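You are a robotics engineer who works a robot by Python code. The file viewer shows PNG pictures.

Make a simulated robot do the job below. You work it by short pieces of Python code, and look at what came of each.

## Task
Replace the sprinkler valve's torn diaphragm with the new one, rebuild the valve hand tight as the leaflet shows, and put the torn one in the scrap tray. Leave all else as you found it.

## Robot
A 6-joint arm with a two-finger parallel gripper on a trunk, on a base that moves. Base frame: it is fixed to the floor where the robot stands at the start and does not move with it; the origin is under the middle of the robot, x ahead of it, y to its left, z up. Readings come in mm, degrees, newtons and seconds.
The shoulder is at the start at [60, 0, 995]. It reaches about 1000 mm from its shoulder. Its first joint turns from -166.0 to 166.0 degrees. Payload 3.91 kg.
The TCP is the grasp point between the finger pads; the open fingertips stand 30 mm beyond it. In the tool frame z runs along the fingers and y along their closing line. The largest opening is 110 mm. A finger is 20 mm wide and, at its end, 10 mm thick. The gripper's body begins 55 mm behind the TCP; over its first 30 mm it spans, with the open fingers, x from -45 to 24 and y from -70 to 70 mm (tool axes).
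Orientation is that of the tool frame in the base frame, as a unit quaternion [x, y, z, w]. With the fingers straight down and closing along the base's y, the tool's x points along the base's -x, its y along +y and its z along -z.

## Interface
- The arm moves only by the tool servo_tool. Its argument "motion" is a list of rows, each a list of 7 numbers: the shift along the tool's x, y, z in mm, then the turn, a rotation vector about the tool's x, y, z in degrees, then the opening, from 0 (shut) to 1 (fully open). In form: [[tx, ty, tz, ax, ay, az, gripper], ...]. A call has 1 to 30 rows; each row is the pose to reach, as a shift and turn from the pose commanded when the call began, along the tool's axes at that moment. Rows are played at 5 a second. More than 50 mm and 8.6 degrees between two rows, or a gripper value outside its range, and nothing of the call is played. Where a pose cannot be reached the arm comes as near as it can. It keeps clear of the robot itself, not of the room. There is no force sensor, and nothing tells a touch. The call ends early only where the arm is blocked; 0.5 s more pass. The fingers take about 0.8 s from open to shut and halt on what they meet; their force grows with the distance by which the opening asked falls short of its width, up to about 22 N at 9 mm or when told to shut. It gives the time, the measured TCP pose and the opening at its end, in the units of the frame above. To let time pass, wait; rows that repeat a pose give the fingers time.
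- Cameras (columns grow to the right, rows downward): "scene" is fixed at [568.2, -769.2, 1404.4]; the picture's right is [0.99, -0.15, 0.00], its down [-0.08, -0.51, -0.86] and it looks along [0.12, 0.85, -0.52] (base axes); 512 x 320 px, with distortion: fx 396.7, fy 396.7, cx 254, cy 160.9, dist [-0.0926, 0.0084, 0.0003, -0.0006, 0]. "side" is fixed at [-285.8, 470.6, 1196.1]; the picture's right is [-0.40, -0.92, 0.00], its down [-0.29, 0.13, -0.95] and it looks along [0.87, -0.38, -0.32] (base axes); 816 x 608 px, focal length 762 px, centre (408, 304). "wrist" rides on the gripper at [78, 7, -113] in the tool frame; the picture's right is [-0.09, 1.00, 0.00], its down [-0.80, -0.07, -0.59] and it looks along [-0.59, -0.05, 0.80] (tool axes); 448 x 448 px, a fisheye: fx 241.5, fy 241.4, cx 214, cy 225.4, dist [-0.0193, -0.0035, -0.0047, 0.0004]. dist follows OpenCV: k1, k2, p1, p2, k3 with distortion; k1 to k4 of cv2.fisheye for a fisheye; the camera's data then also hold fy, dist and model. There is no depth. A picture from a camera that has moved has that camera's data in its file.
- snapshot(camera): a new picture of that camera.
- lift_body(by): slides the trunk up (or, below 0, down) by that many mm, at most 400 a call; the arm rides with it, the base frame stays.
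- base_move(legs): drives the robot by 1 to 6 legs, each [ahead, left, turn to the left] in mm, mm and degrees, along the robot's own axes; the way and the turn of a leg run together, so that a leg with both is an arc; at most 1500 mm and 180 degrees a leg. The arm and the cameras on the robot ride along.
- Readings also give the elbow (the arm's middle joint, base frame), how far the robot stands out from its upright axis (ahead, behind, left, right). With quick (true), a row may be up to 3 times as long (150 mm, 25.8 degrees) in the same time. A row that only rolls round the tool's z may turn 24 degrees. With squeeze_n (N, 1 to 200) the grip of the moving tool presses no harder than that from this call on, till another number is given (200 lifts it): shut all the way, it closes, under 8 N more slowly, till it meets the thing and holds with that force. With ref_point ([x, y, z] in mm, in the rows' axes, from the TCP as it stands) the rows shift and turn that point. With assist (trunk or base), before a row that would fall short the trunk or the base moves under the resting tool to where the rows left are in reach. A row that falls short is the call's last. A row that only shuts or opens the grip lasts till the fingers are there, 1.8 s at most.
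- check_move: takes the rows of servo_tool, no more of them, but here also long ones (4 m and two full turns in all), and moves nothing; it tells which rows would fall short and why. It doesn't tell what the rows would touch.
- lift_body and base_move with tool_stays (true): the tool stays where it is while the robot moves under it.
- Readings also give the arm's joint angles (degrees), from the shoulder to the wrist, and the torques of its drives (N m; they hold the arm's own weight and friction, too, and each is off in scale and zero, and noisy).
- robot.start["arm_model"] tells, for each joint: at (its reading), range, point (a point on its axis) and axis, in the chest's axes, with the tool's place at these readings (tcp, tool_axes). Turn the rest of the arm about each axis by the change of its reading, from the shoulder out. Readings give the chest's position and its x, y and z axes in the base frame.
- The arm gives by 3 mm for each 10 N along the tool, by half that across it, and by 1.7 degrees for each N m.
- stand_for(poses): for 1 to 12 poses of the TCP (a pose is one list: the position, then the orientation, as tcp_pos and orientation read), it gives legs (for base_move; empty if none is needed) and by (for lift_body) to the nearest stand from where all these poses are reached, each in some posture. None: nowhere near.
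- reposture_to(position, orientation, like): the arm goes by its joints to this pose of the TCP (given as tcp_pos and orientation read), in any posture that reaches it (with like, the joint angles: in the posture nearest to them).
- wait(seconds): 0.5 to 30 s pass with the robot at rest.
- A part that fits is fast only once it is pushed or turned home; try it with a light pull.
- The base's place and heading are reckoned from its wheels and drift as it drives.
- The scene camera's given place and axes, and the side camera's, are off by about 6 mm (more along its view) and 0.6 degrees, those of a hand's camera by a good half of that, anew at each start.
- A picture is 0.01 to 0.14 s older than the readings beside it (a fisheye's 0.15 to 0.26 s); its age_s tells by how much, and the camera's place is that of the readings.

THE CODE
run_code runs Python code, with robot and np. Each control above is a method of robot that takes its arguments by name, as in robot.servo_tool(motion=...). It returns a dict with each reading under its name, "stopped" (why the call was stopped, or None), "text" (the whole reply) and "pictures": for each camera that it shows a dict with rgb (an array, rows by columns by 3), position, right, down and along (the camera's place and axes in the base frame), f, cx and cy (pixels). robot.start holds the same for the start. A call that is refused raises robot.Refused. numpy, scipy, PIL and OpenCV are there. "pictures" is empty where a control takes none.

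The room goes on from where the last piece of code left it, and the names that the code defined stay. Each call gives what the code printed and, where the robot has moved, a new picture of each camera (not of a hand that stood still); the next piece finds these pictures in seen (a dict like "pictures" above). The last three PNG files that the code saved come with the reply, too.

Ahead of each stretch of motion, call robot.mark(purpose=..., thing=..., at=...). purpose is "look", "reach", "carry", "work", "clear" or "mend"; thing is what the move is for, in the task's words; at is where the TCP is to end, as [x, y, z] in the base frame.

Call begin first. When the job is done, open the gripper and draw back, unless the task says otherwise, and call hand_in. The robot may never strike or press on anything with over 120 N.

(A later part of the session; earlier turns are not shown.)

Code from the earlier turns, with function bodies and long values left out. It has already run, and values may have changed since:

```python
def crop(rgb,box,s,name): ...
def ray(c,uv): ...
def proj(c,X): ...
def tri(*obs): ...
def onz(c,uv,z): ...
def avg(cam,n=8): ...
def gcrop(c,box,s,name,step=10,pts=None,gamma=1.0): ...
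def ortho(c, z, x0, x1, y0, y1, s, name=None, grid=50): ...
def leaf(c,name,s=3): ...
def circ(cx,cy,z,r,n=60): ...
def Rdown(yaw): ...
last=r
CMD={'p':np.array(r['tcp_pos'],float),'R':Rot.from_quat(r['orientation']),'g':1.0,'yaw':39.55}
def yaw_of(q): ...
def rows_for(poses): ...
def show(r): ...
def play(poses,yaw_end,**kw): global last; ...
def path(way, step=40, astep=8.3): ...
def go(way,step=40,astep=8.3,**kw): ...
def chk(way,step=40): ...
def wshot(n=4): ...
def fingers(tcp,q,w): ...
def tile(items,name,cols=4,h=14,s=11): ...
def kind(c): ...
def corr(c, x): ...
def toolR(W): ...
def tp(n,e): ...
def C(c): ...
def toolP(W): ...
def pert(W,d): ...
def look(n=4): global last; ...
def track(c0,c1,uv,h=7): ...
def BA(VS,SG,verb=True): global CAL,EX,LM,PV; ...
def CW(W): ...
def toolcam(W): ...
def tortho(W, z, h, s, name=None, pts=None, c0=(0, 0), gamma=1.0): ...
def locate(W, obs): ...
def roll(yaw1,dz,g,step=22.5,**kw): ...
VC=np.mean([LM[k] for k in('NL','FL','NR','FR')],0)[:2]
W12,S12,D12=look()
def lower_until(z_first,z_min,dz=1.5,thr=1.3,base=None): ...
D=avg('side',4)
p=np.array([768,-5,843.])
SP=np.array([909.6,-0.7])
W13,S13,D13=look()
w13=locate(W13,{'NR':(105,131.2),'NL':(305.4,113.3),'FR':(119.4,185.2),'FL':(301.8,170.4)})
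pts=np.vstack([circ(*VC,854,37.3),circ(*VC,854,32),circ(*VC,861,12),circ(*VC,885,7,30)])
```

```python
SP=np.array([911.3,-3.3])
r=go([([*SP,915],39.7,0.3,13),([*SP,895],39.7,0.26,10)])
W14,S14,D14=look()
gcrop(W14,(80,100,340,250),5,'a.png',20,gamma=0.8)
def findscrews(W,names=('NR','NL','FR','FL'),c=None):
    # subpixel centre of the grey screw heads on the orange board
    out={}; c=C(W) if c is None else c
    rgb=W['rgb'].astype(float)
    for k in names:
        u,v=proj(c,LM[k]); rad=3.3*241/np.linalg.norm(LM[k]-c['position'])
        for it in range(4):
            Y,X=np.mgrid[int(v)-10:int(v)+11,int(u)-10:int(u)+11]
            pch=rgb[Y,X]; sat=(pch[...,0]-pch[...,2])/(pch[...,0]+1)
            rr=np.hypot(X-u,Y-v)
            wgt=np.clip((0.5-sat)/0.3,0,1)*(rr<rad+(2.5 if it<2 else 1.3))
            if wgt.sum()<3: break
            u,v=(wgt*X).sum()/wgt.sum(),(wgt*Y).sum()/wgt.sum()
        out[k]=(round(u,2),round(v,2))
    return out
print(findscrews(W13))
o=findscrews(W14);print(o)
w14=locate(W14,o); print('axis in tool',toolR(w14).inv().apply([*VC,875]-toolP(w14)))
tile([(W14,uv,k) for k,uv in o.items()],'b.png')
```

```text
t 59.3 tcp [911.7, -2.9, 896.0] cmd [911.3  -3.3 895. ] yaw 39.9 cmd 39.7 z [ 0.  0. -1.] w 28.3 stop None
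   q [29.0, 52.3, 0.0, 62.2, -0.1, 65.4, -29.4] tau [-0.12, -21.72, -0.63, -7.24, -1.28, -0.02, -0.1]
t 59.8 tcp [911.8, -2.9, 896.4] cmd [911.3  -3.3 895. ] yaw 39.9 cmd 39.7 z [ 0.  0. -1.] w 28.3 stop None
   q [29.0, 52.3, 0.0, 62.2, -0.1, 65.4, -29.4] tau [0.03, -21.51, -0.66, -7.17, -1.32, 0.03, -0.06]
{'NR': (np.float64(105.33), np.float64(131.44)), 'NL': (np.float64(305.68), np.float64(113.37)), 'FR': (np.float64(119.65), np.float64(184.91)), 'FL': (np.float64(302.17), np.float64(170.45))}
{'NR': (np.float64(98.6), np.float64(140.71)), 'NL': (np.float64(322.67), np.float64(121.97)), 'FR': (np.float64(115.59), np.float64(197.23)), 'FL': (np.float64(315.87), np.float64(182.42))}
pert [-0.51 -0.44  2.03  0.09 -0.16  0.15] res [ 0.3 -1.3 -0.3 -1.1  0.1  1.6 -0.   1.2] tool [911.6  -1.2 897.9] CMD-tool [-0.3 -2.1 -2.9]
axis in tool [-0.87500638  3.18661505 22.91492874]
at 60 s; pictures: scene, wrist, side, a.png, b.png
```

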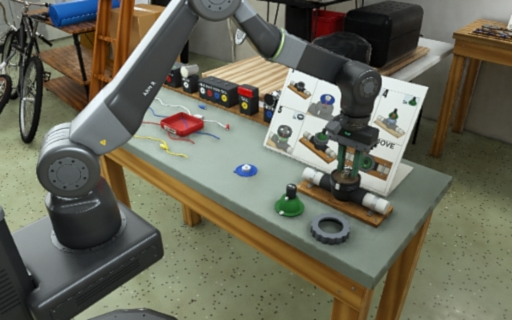

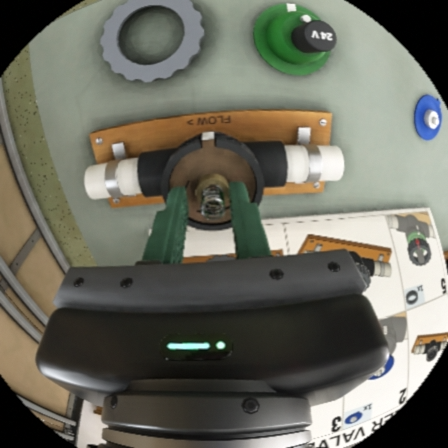

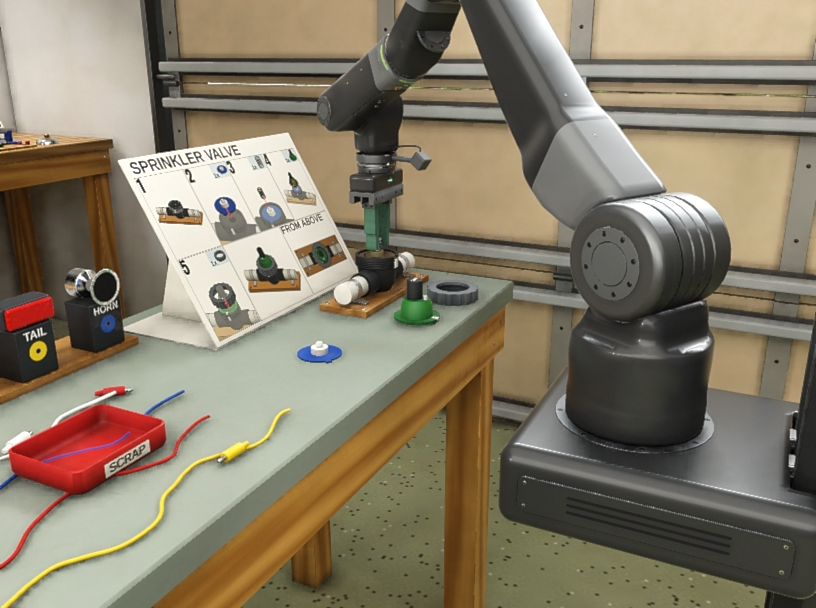

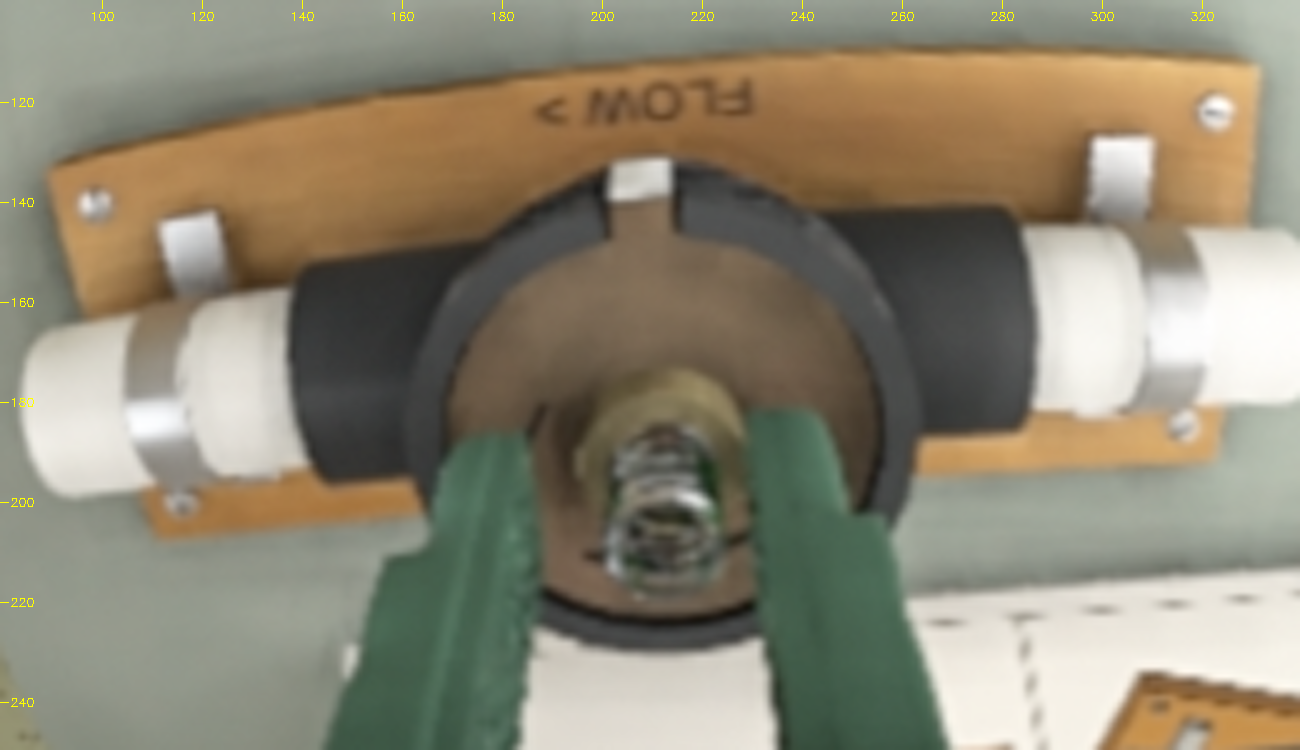

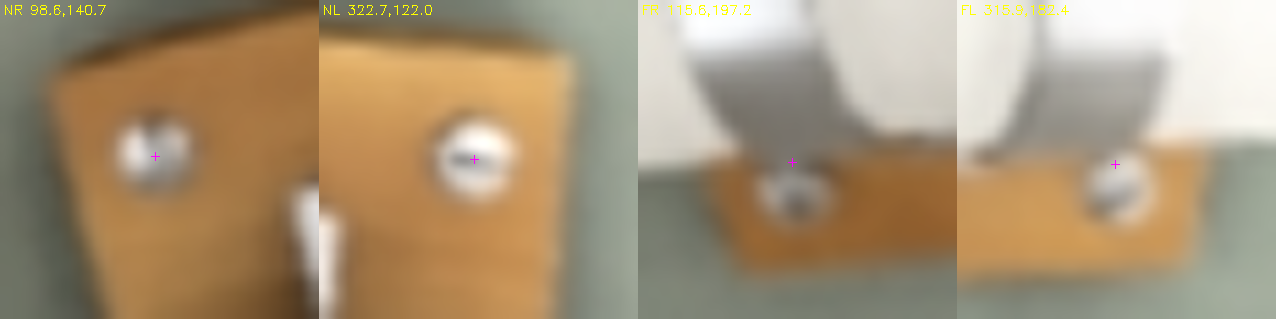

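```python
def fix(W,names=('NR','NL'),pt=None):
    o=findscrews(W,names); w=locate(W,o)
    if pt is not None: print('target in tool',toolR(w).inv().apply(np.array(pt)-toolP(w)).round(2),'world',(np.array(pt)-toolP(w)).round(2))
    return w
w14=fix(W14,pt=[*VC,875])
SP=np.array([910.3,-1.0])
r=go([([*SP,894],39.7,0.2)])
W15,S15,D15=look()
w15=fix(W15,pt=[*VC,875])
gcrop(W15,(150,130,270,240),9,'a.png',20,gamma=0.8,pts=proj(toolcam(W15),np.vstack([circ(0,0,toolP(w15)[2]-884,7,30),circ(0,0,toolP(w15)[2]-861.3,12,40)])))
```

```text
pert [-0.96 -0.83  0.61 -0.01  0.01  0.09] res [-0.1  0.1  0.1 -0. ] tool [911.2  -1.6 896.5] CMD-tool [ 0.1 -1.7 -1.5]
target in tool [-1.54  3.19 21.49] world [ -0.91   3.42 -21.49]
t 60.9 tcp [909.8, -0.5, 896.1] cmd [910.3  -1.  894. ] yaw 39.9 cmd 39.7 z [-0.004  0.001 -1.   ] w 22.2 stop None
   q [28.9, 52.2, 0.0, 62.4, 0.0, 65.4, -29.3] tau [-0.01, -20.62, -0.76, -7.85, -1.33, 0.18, -0.04]
t 61.4 tcp [909.9, -0.5, 896.0] cmd [910.3  -1.  894. ] yaw 39.9 cmd 39.7 z [-0.004  0.001 -1.   ] w 22.2 stop None
   q [28.9, 52.3, 0.0, 62.4, 0.0, 65.4, -29.3] tau [-0.22, -20.97, -0.77, -7.49, -1.32, 0.04, -0.09]
pert [-0.24 -1.28 -0.26 -0.01 -0.01  0.09] res [ 0.   0.  -0.  -0.1] tool [909.5  -0.  896.1] CMD-tool [ 0.8 -1.  -2.1]
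target in tool [-1.82  0.84 21.06] world [  0.81   1.83 -21.06]
at 61 s; pictures: scene, wrist, side, a.png
```

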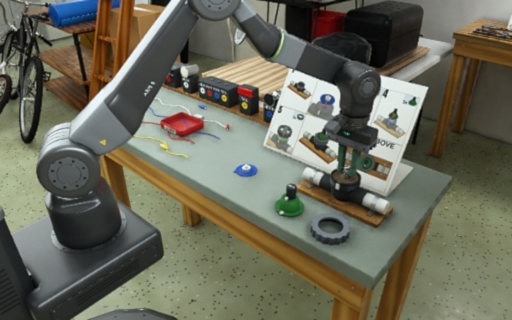

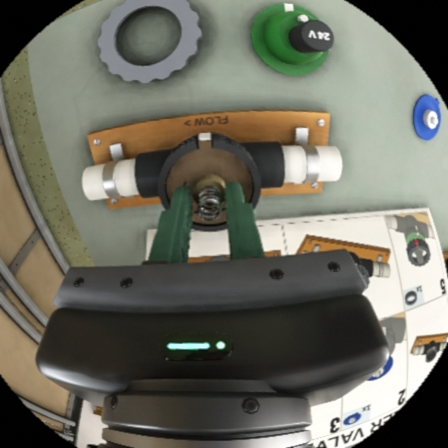

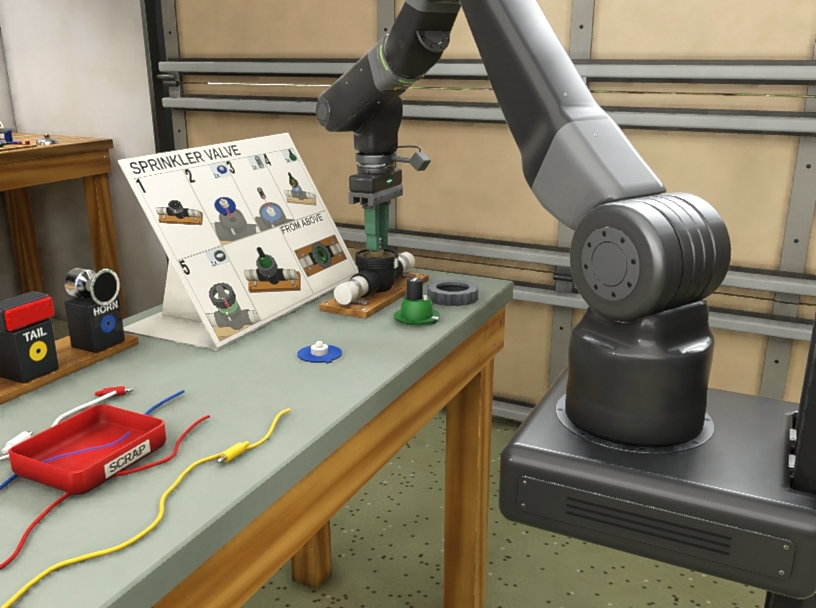

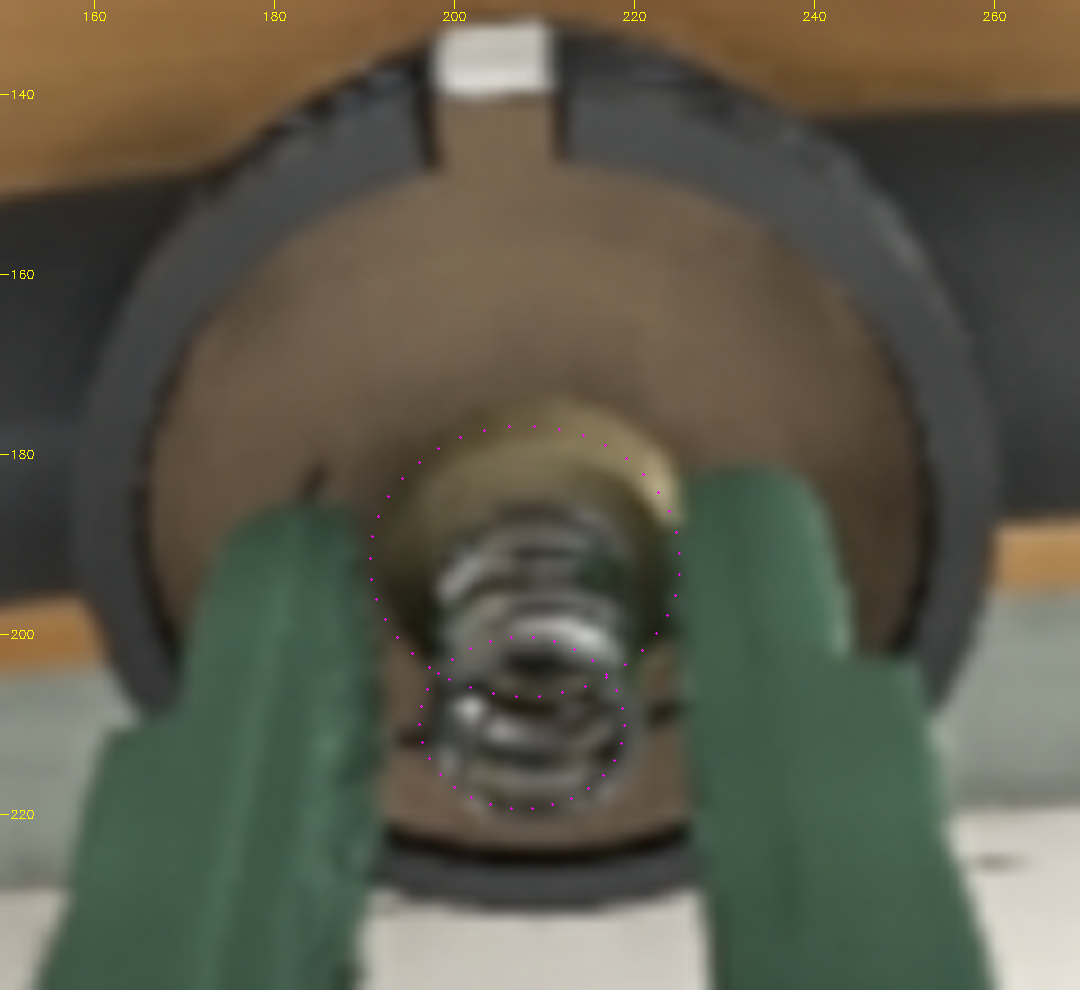

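```python
r=play([(CMD['p'],Rdown(39.7),0.0)],39.7,squeeze_n=8)
robot.mark(purpose="carry",thing="spring",at=[722,83,813])
r=go([([*SP,906],39.7,0,4),([*SP,926],39.7,0,10)])
W16,S16,D16=look()
w16=fix(W16,('NR','NL','FR','FL'),pt=[*VC,875])
gcrop(W16,(150,110,270,240),8,'a.png',20,gamma=0.8,pts=proj(toolcam(W16),np.vstack([circ(0,0,12.1,7,30),circ(0,0,34.8,7,40)])))
gcrop(D16,(345,200,410,280),12,'b.png',gamma=0.8)
```

```text
t 62.9 tcp [910.1, -0.2, 895.9] cmd [910.3  -1.  894. ] yaw 39.9 cmd 39.7 z [-0.002 -0.001 -1.   ] w 15.7 stop None
   q [28.8, 52.3, 0.0, 62.5, -0.1, 65.2, -29.2] tau [0.52, -20.85, -0.93, -7.78, -1.23, 0.09, -0.11]
t 64.2 tcp [909.2, 0.7, 929.3] cmd [910.3  -1.  926. ] yaw 39.9 cmd 39.7 z [-0.004  0.001 -1.   ] w 15.7 stop None
   q [28.8, 49.9, 0.0, 60.9, -0.1, 69.2, -29.1] tau [0.55, -20.73, -0.79, -8.37, -1.22, 0.2, -0.06]
t 64.7 tcp [909.3, 0.7, 929.1] cmd [910.3  -1.  926. ] yaw 39.9 cmd 39.7 z [-0.004  0.001 -1.   ] w 15.7 stop None
   q [28.8, 50.0, 0.0, 60.9, -0.1, 69.2, -29.2] tau [-0.39, -20.58, -0.38, -7.94, -1.35, 0.04, -0.04]
pert [-0.62 -0.41  0.37 -0.   -0.02  0.11] res [ 0.1 -0.1  0.  -0.2 -0.1  0.3 -0.   0.1] tool [909.7   1.2 929.1] CMD-tool [ 0.6 -2.2 -3.1]
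target in tool [-0.99 -0.04 54.11] world [  0.59   0.6  -54.12]
at 65 s; pictures: scene, wrist, side, a.png, b.png
```

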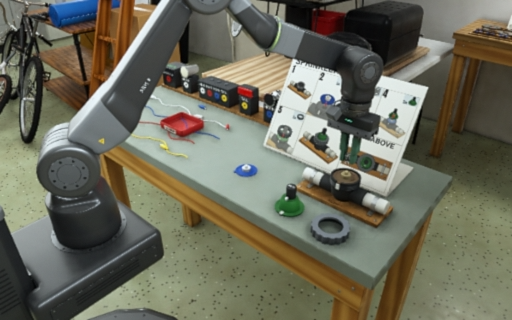

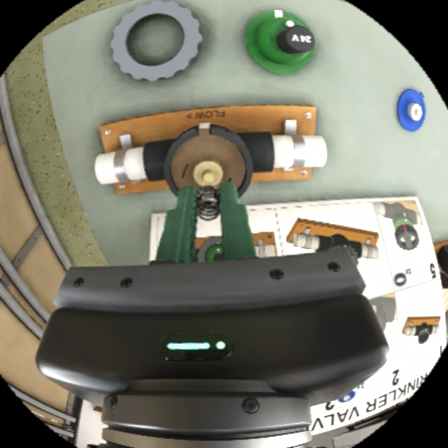

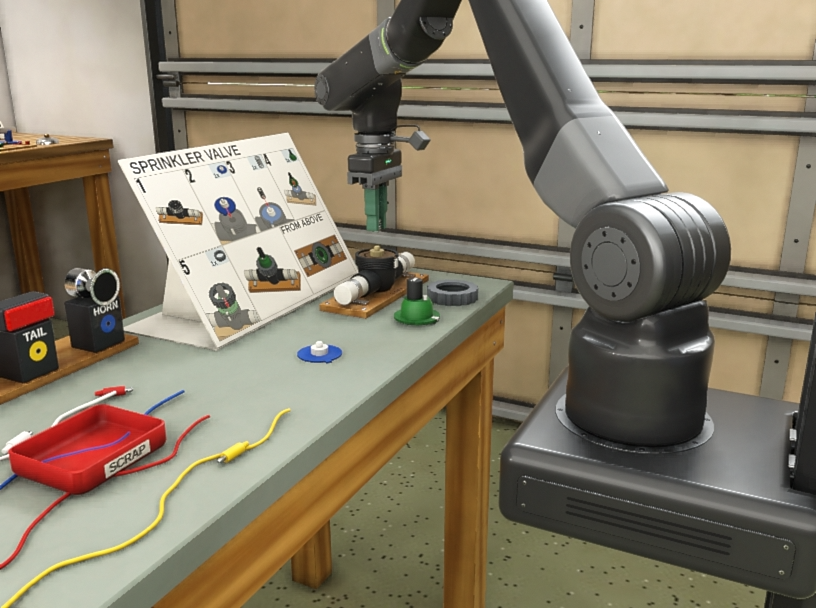

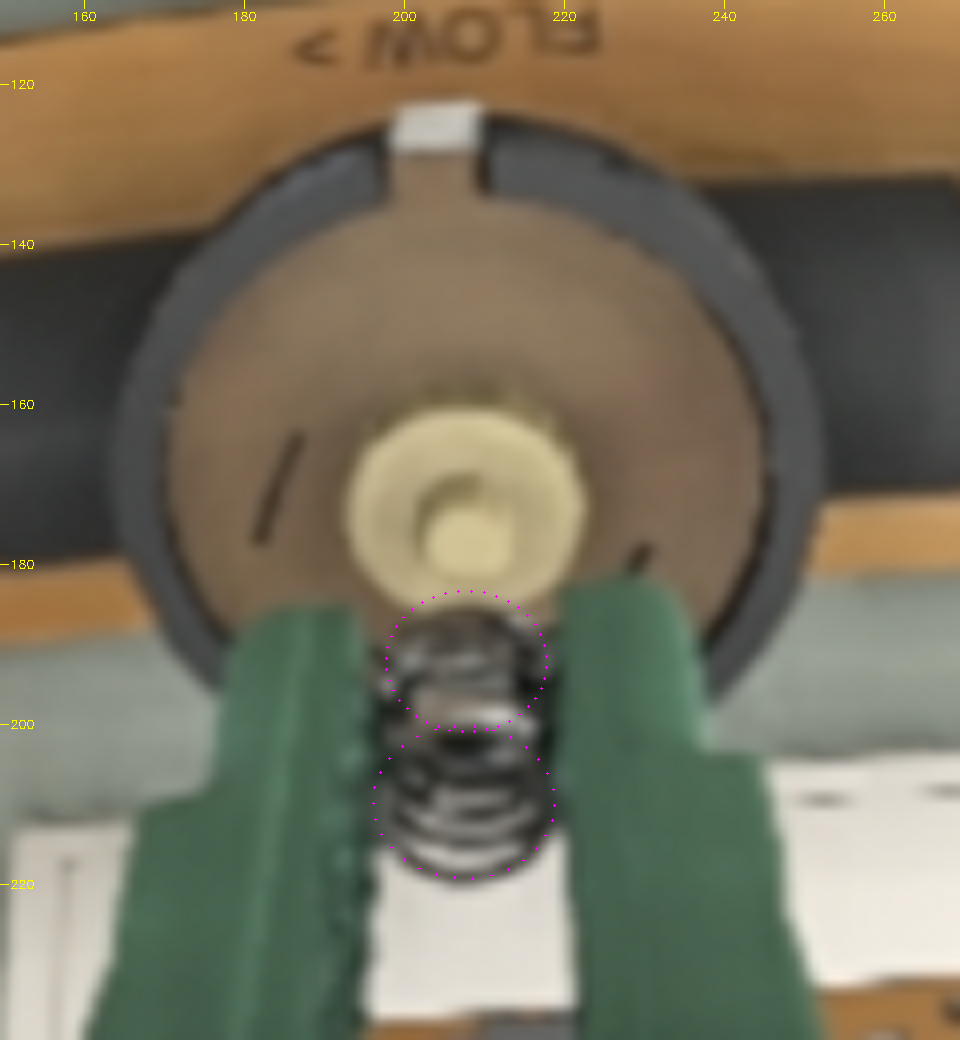

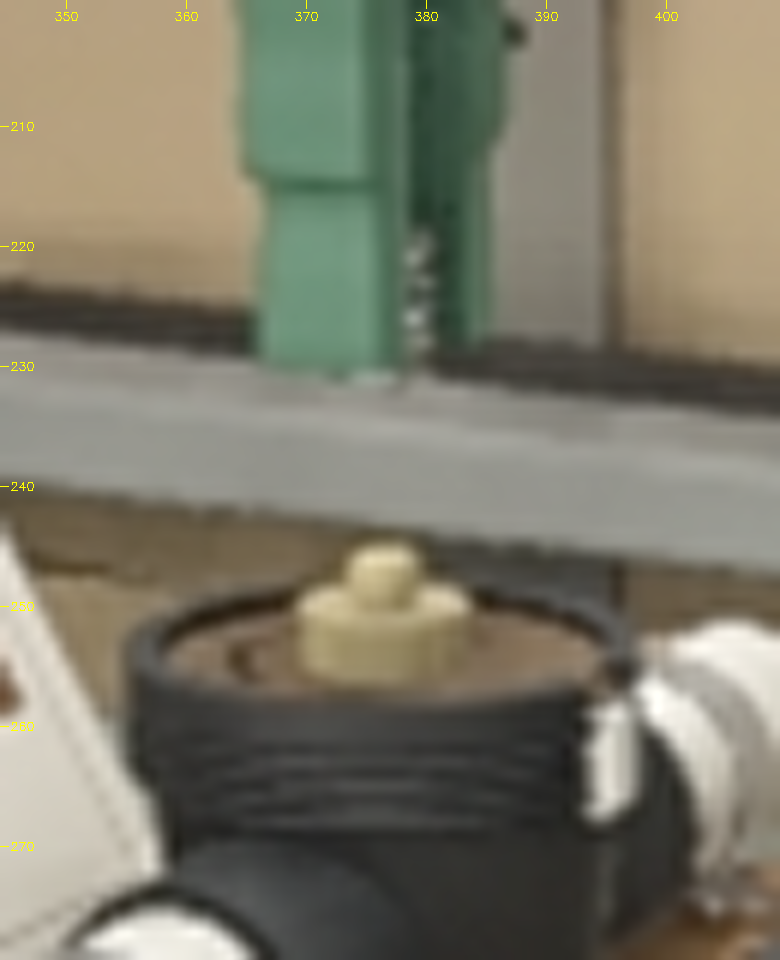

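```python
SPT=np.array([724.,83.])
way=[([872,16,930],39.7,0,45),([830,35,925],39.7,0,47),([788,54,908],39.7,0,50),([752,70,884],39.7,0,47),([730,80,855],39.7,0),([*SPT,830],39.7,0),([*SPT,817],39.7,0,7)]
r=go(way)
W17,S17,D17=look()
gcrop(D17,(335,290,400,350),14,'b.png',gamma=0.8,pts=proj(C(D17),circ(*toolP(W17)[:2],780,7,20)))
print(toolP(W17))
r=lower_until(813.5,810,1.2,0.9)
D=avg('side',4);gcrop(D,(335,290,400,350),14,'c.png',gamma=0.8,pts=proj(C(D17),circ(*toolP(W17)[:2],780,7,20)))
```

```text
t 66.8 tcp [723.3, 82.4, 817.8] cmd [724.  83. 817.] yaw 39.9 cmd 39.7 z [-0.004 -0.001 -1.   ] w 15.7 stop None
   q [14.1, 44.2, 0.0, 97.6, 0.0, 38.3, -14.5] tau [0.29, -16.56, -1.03, -4.03, -0.87, -0.03, -0.1]
t 67.3 tcp [723.3, 82.9, 817.9] cmd [724.  83. 817.] yaw 39.9 cmd 39.7 z [-0.004 -0.001 -1.   ] w 15.7 stop None
   q [14.0, 44.2, 0.0, 97.6, 0.0, 38.3, -14.4] tau [-0.19, -16.16, -0.89, -4.77, -0.89, 0.07, -0.07]
[723.57334313  84.6965606  818.57633904]
t 67.7 tcp [724.7, 85.0, 814.7] cmd [724.   83.  813.5] yaw 39.9 cmd 39.7 z [-0.004 -0.001 -1.   ] w 15.7 stop None
   q [13.9, 44.7, 0.0, 97.6, 0.0, 37.8, -14.3] tau [-0.54, -16.72, -0.93, -3.62, -0.83, 0.02, -0.13]
t 68.1 tcp [722.9, 83.0, 814.1] cmd [724.   83.  812.3] yaw 39.9 cmd 39.7 z [-0.004 -0.001 -1.   ] w 15.7 stop None
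   q [14.0, 44.8, 0.0, 97.7, 0.0, 37.6, -14.4] tau [0.23, -16.1, -0.38, -4.18, -0.84, 0.01, -0.16]
t 68.4 tcp [722.8, 83.0, 813.9] cmd [724.   83.  811.1] yaw 39.9 cmd 39.7 z [-0.004 -0.001 -1.   ] w 15.7 stop None
   q [14.0, 44.8, 0.0, 97.7, -0.1, 37.6, -14.4] tau [-1.27, -14.93, -0.84, -3.89, -0.73, -0.14, -0.02]
at 68 s; pictures: scene, wrist, side, b.png, c.png
```

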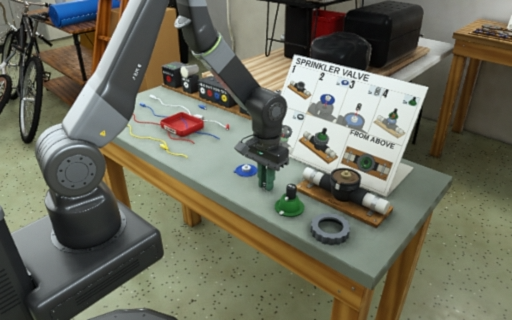

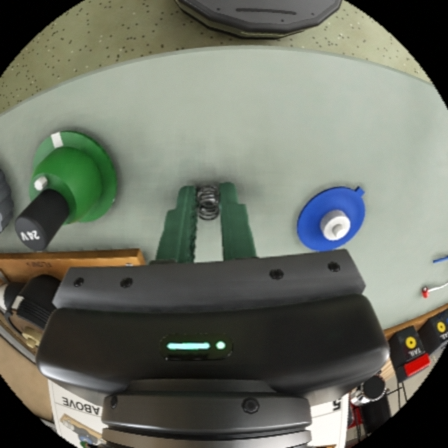

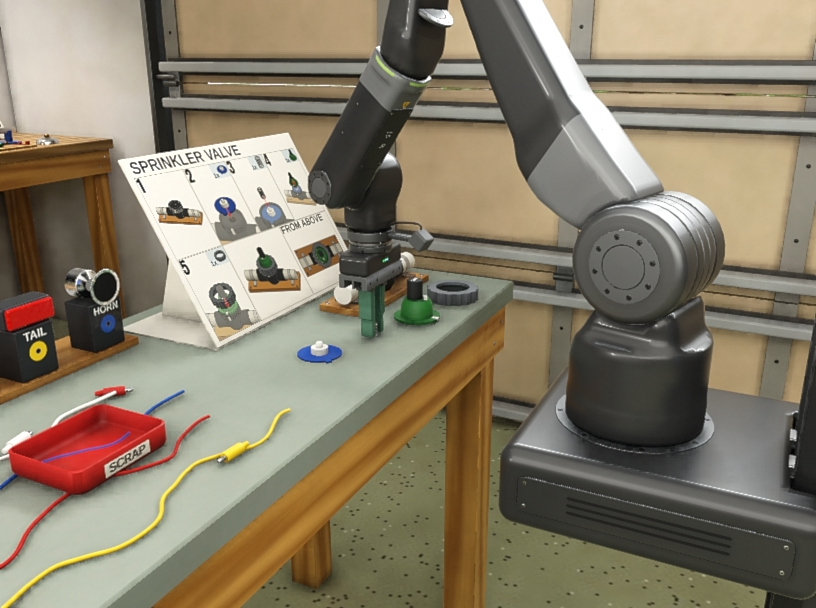

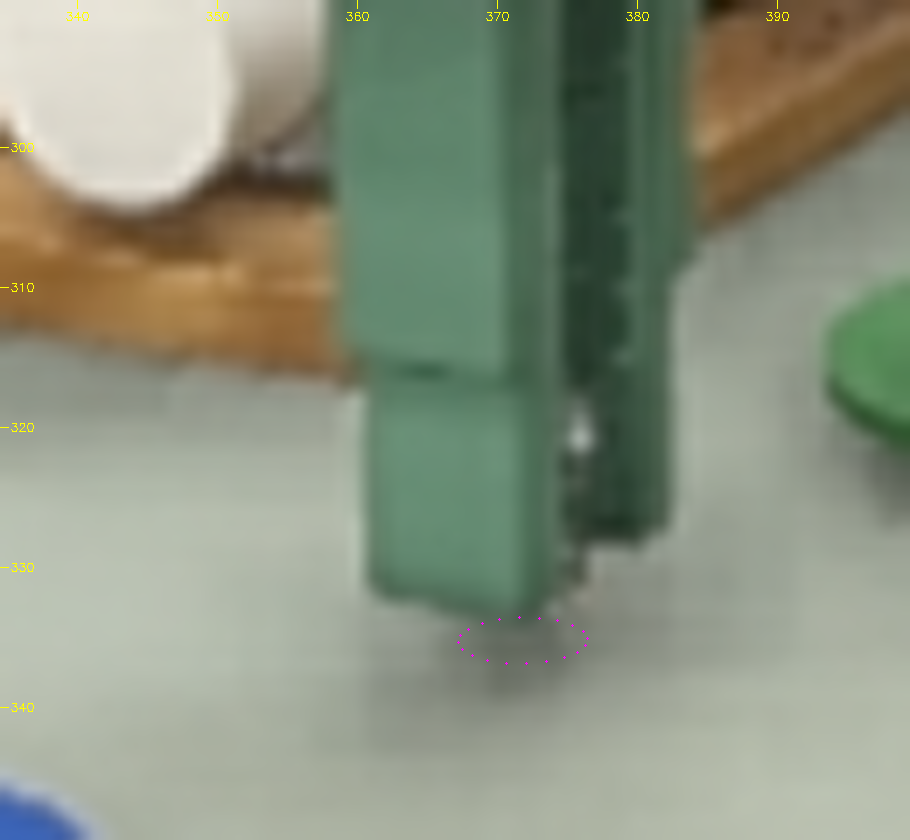

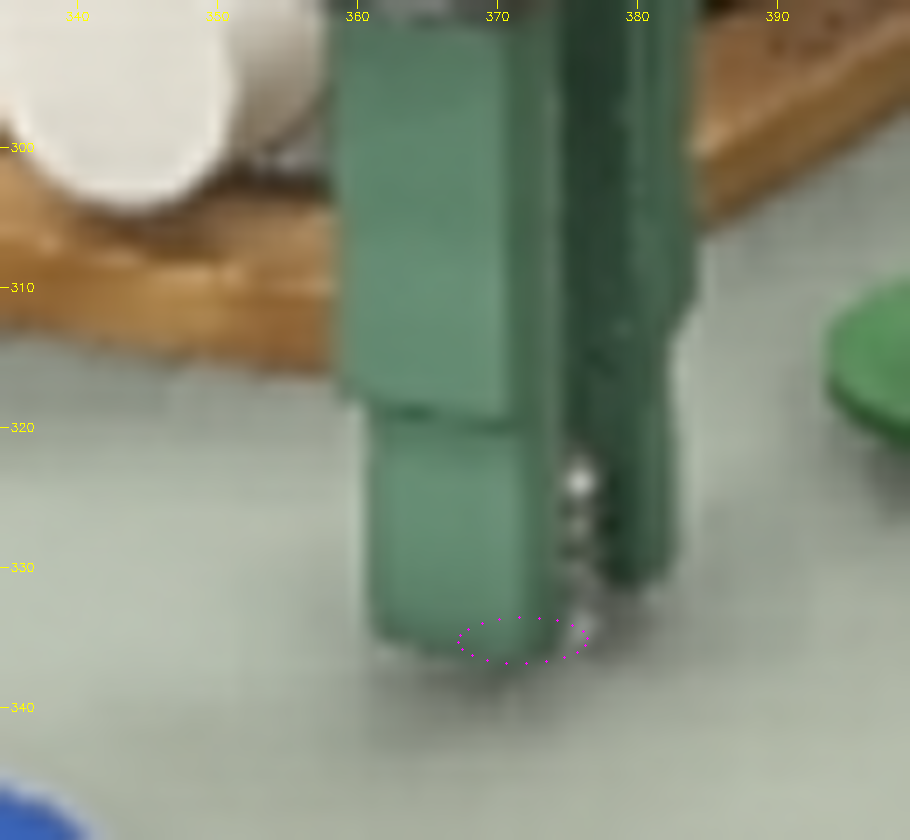

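```python
robot.mark(purpose="clear",thing="spring",at=[724,83,855])
p=np.array([*SPT,812.2])
play([(p,Rdown(39.7),0.0),(p,Rdown(39.7),0.19),(p,Rdown(39.7),0.3),(p+[0,0,15],Rdown(39.7),0.32),(p+[0,0,42],Rdown(39.7),0.34)],39.7)
SP=np.array([910.5,-0.6])
robot.mark(purpose="reach",thing="torn diaphragm",at=[*SP,883])
r=go([([745,73,888],39.7,0.35,45),([785,55,910],39.7,0.35,50),([828,36,916],39.7,0.35,50),([872,17,916],39.7,0.35,50),([902,3,912],39.7,0.35),([*SP,904],39.7,0.35)])
W18,S18,D18=look()
w18=fix(W18,pt=[*VC,857])
gcrop(D18,(290,220,470,370),6,'b.png',gamma=0.8)
```

```text
t 70.1 tcp [723.9, 84.8, 855.2] cmd [724.   83.  854.2] yaw 39.8 cmd 39.7 z [ 0.002  0.005 -1.   ] w 37.2 stop None
   q [13.9, 39.7, 0.0, 97.3, 0.1, 42.6, -14.4] tau [-0.75, -15.74, -0.58, -4.87, -0.92, 0.08, -0.03]
t 71.7 tcp [912.9, -2.6, 904.3] cmd [910.5  -0.6 904. ] yaw 39.9 cmd 39.7 z [ 0.001 -0.004 -1.   ] w 38.2 stop None
   q [29.0, 51.7, 0.0, 61.8, -0.2, 66.4, -29.3] tau [-0.81, -20.75, -0.73, -7.65, -1.42, 0.01, -0.05]
t 72.2 tcp [912.6, -2.2, 904.2] cmd [910.5  -0.6 904. ] yaw 39.9 cmd 39.7 z [ 0.003 -0.003 -1.   ] w 38.2 stop None
   q [28.9, 51.7, 0.0, 61.9, -0.2, 66.2, -29.2] tau [-0.29, -21.65, -0.54, -7.06, -1.31, 0.01, -0.02]
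pert [ 1.1   0.22  0.22 -0.01 -0.01  0.1 ] res [-0.   0.1  0.  -0. ] tool [911.3  -1.1 905. ] CMD-tool [-0.8  0.5 -1. ]
target in tool [-1.07  2.96 48.04] world [ -1.02   2.92 -48.04]
at 72 s; pictures: scene, wrist, side, b.png
```

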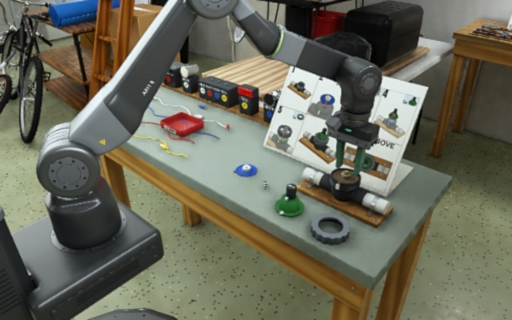

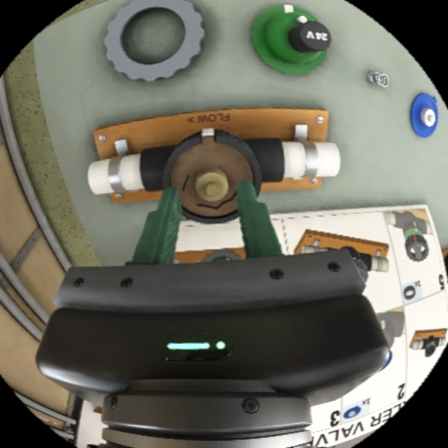

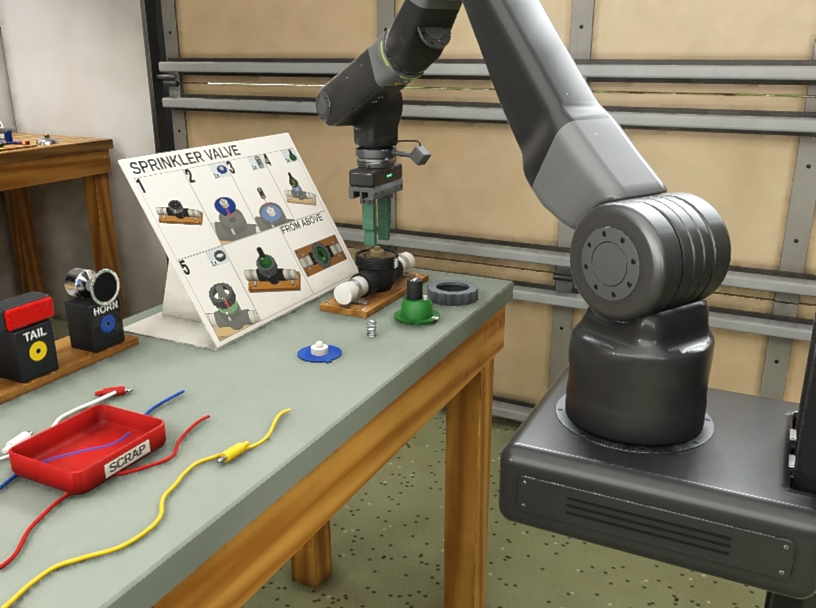

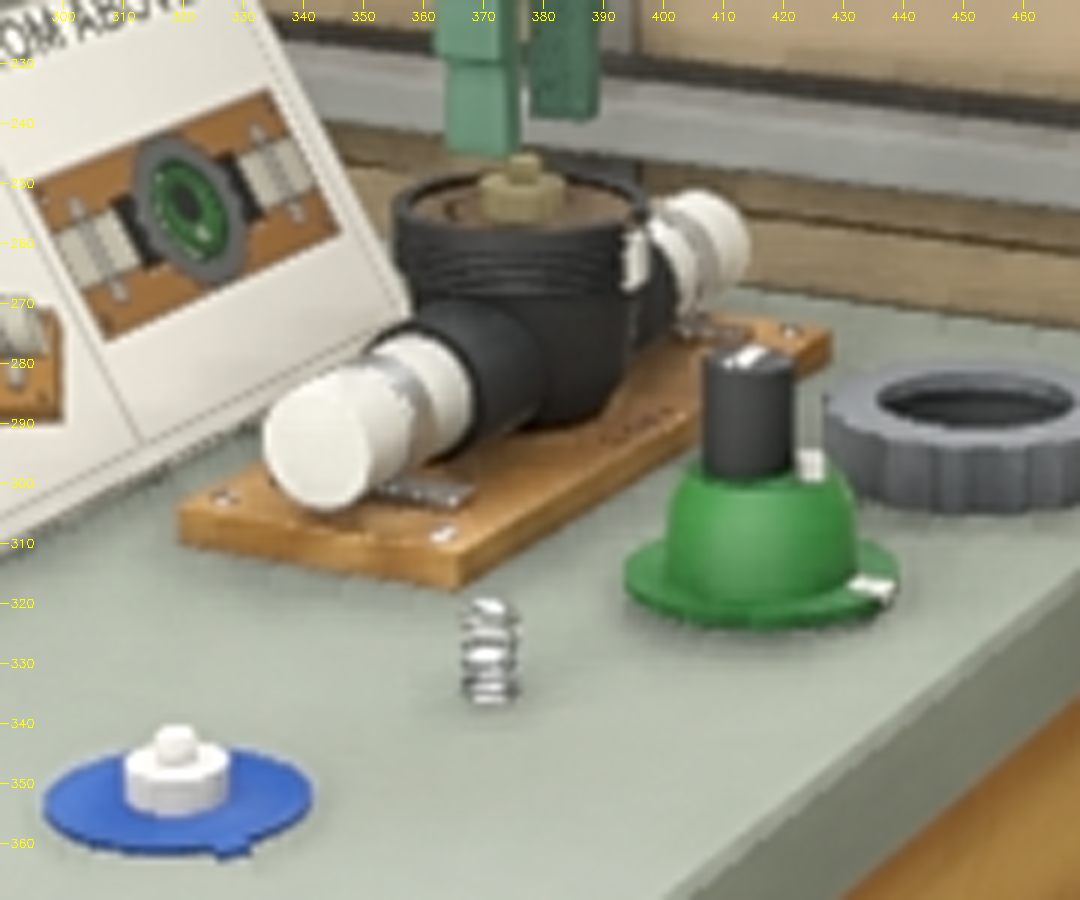

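```python
SP=np.array([910.1,0.4])
r=go([([*SP,892],39.7,0.32,6),([*SP,883],39.7,0.3,5)])
W19,S19,D19=look()
w19=fix(W19,pt=[*VC,857])
gcrop(W19,(150,120,270,240),8,'a.png',20,gamma=0.7)
gcrop(D19,(345,210,410,280),12,'b.png',gamma=0.8)
```

```text
t 73.8 tcp [910.7, 2.3, 884.9] cmd [910.1   0.4 883. ] yaw 39.9 cmd 39.7 z [-0.003 -0.003 -1.   ] w 34.3 stop None
   q [28.7, 53.2, 0.0, 62.6, -0.1, 64.3, -29.0] tau [-0.4, -21.26, -0.83, -7.2, -1.28, 0.14, -0.07]
t 74.3 tcp [910.6, 2.4, 885.0] cmd [910.1   0.4 883. ] yaw 40.0 cmd 39.7 z [ 0.003 -0.003 -1.   ] w 34.3 stop None
   q [28.6, 53.0, 0.0, 63.0, -0.3, 63.8, -28.9] tau [-0.63, -21.7, -0.75, -7.21, -1.36, -0.09, -0.04]
pert [-0.8  -0.64  0.45 -0.01  0.01  0.01] res [-0.1  0.   0.1 -0. ] tool [909.4   2.5 885.3] CMD-tool [ 0.7 -2.1 -2.3]
target in tool [-0.25 -1.03 28.3 ] world [  0.91  -0.69 -28.3 ]
at 74 s; pictures: scene, wrist, side, a.png, b.png
```

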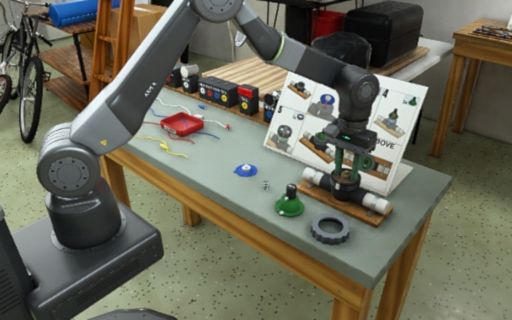

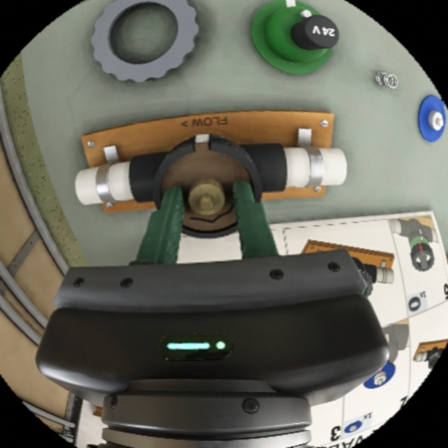

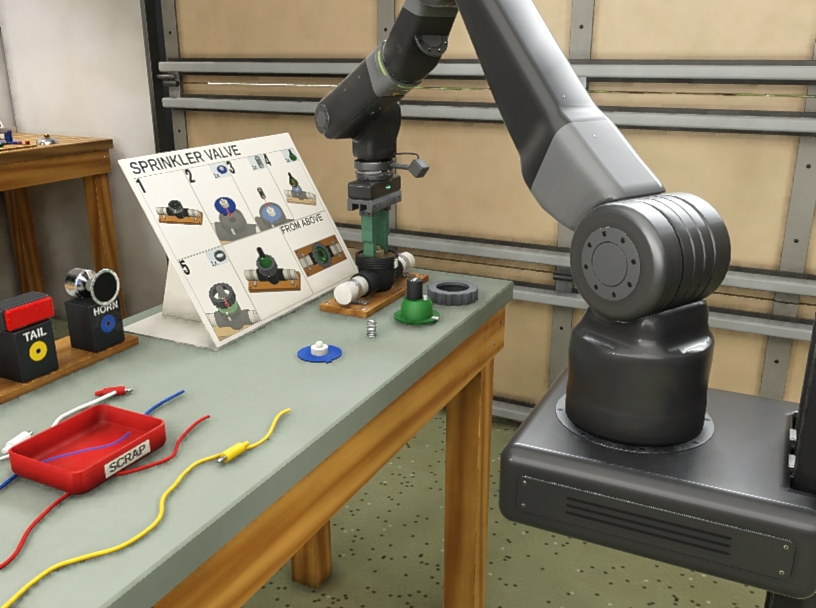

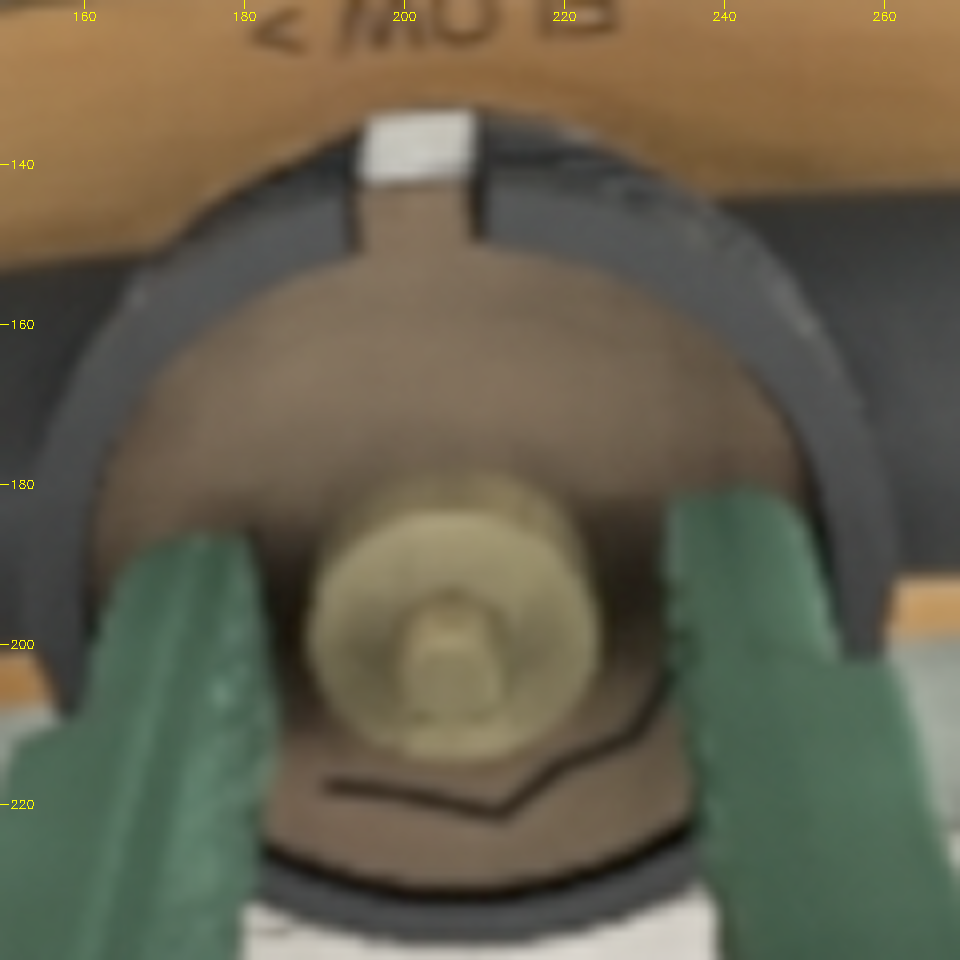

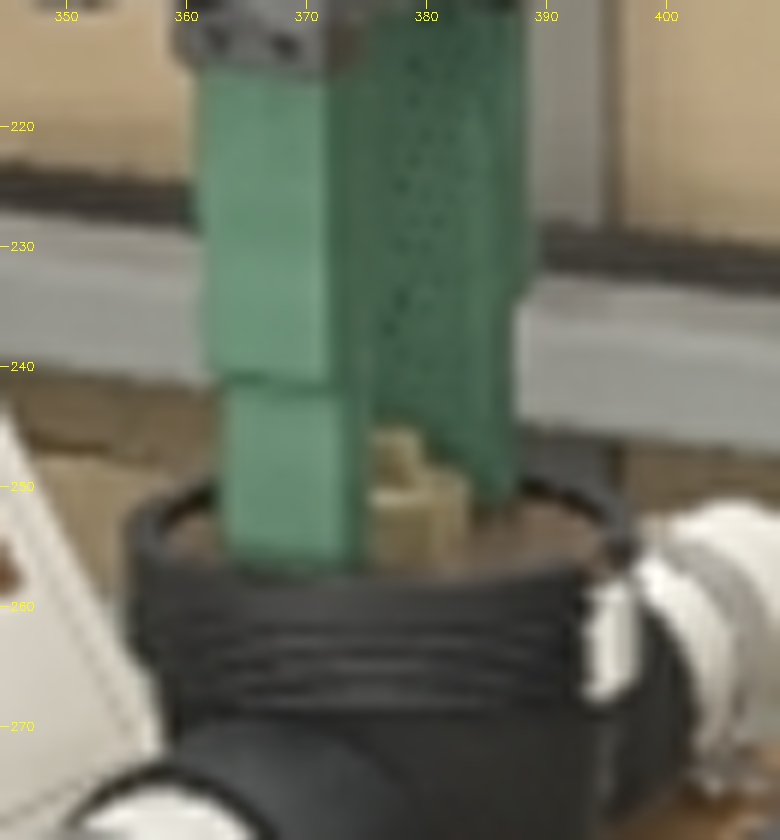

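```python
SP=np.array([910.4,-0.2])
p=np.array([*SP,881.6])
r=play([(p,Rdown(39.7),0.26),(p,Rdown(39.7),0.0)],39.7,squeeze_n=15)
W20,S20,D20=look()
w20=fix(W20,pt=[*VC,857])
robot.mark(purpose="carry",thing="torn diaphragm",at=[505,487,820])
r=go([([*SP,890],39.7,0,3),([*SP,915],39.7,0,12.5)])
W21,S21,D21=look()
gcrop(W20,(150,120,270,240),8,'a.png',20,gamma=0.7)
gcrop(D21,(345,200,410,280),12,'b.png',gamma=0.6)
gcrop(W21,(150,110,270,240),8,'c.png',20,gamma=0.7)
```

```text
t 76.2 tcp [910.2, 1.2, 883.5] cmd [910.4  -0.2 881.6] yaw 40.0 cmd 39.7 z [-0.005 -0.004 -1.   ] w 22.2 stop None
   q [28.7, 53.3, 0.0, 62.7, -0.2, 64.1, -29.1] tau [0.03, -21.22, -0.73, -7.56, -1.21, 0.01, -0.1]
t 76.7 tcp [910.2, 1.2, 883.5] cmd [910.4  -0.2 881.6] yaw 40.0 cmd 39.7 z [-0.003 -0.003 -1.   ] w 22.2 stop None
   q [28.7, 53.3, 0.0, 62.7, -0.2, 64.1, -29.1] tau [-0.01, -21.17, -0.8, -7.46, -1.22, -0.05, -0.06]
pert [-0.07  0.06 -0.16 -0.   -0.    0.1 ] res [ 0.  0. -0. -0.] tool [910.1   1.4 883.7] CMD-tool [ 0.3 -1.6 -2.1]
target in tool [-0.47  0.18 26.67] world [  0.18   0.39 -26.67]
t 78.1 tcp [911.4, 0.8, 917.8] cmd [910.4  -0.2 915. ] yaw 40.0 cmd 39.7 z [-0.003 -0.003 -1.   ] w 22.2 stop None
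   q [28.7, 50.8, 0.0, 61.3, -0.1, 68.0, -29.0] tau [-0.36, -20.93, -0.73, -8.04, -1.25, 0.21, -0.08]
t 78.6 tcp [911.3, 0.8, 917.5] cmd [910.4  -0.2 915. ] yaw 40.0 cmd 39.7 z [-0.003 -0.003 -1.   ] w 22.2 stop None
   q [28.7, 50.8, 0.0, 61.3, -0.1, 68.0, -29.0] tau [-0.54, -20.85, -0.78, -8.03, -1.3, 0.09, -0.06]
at 79 s; pictures: scene, wrist, side, a.png, b.png, c.png
```

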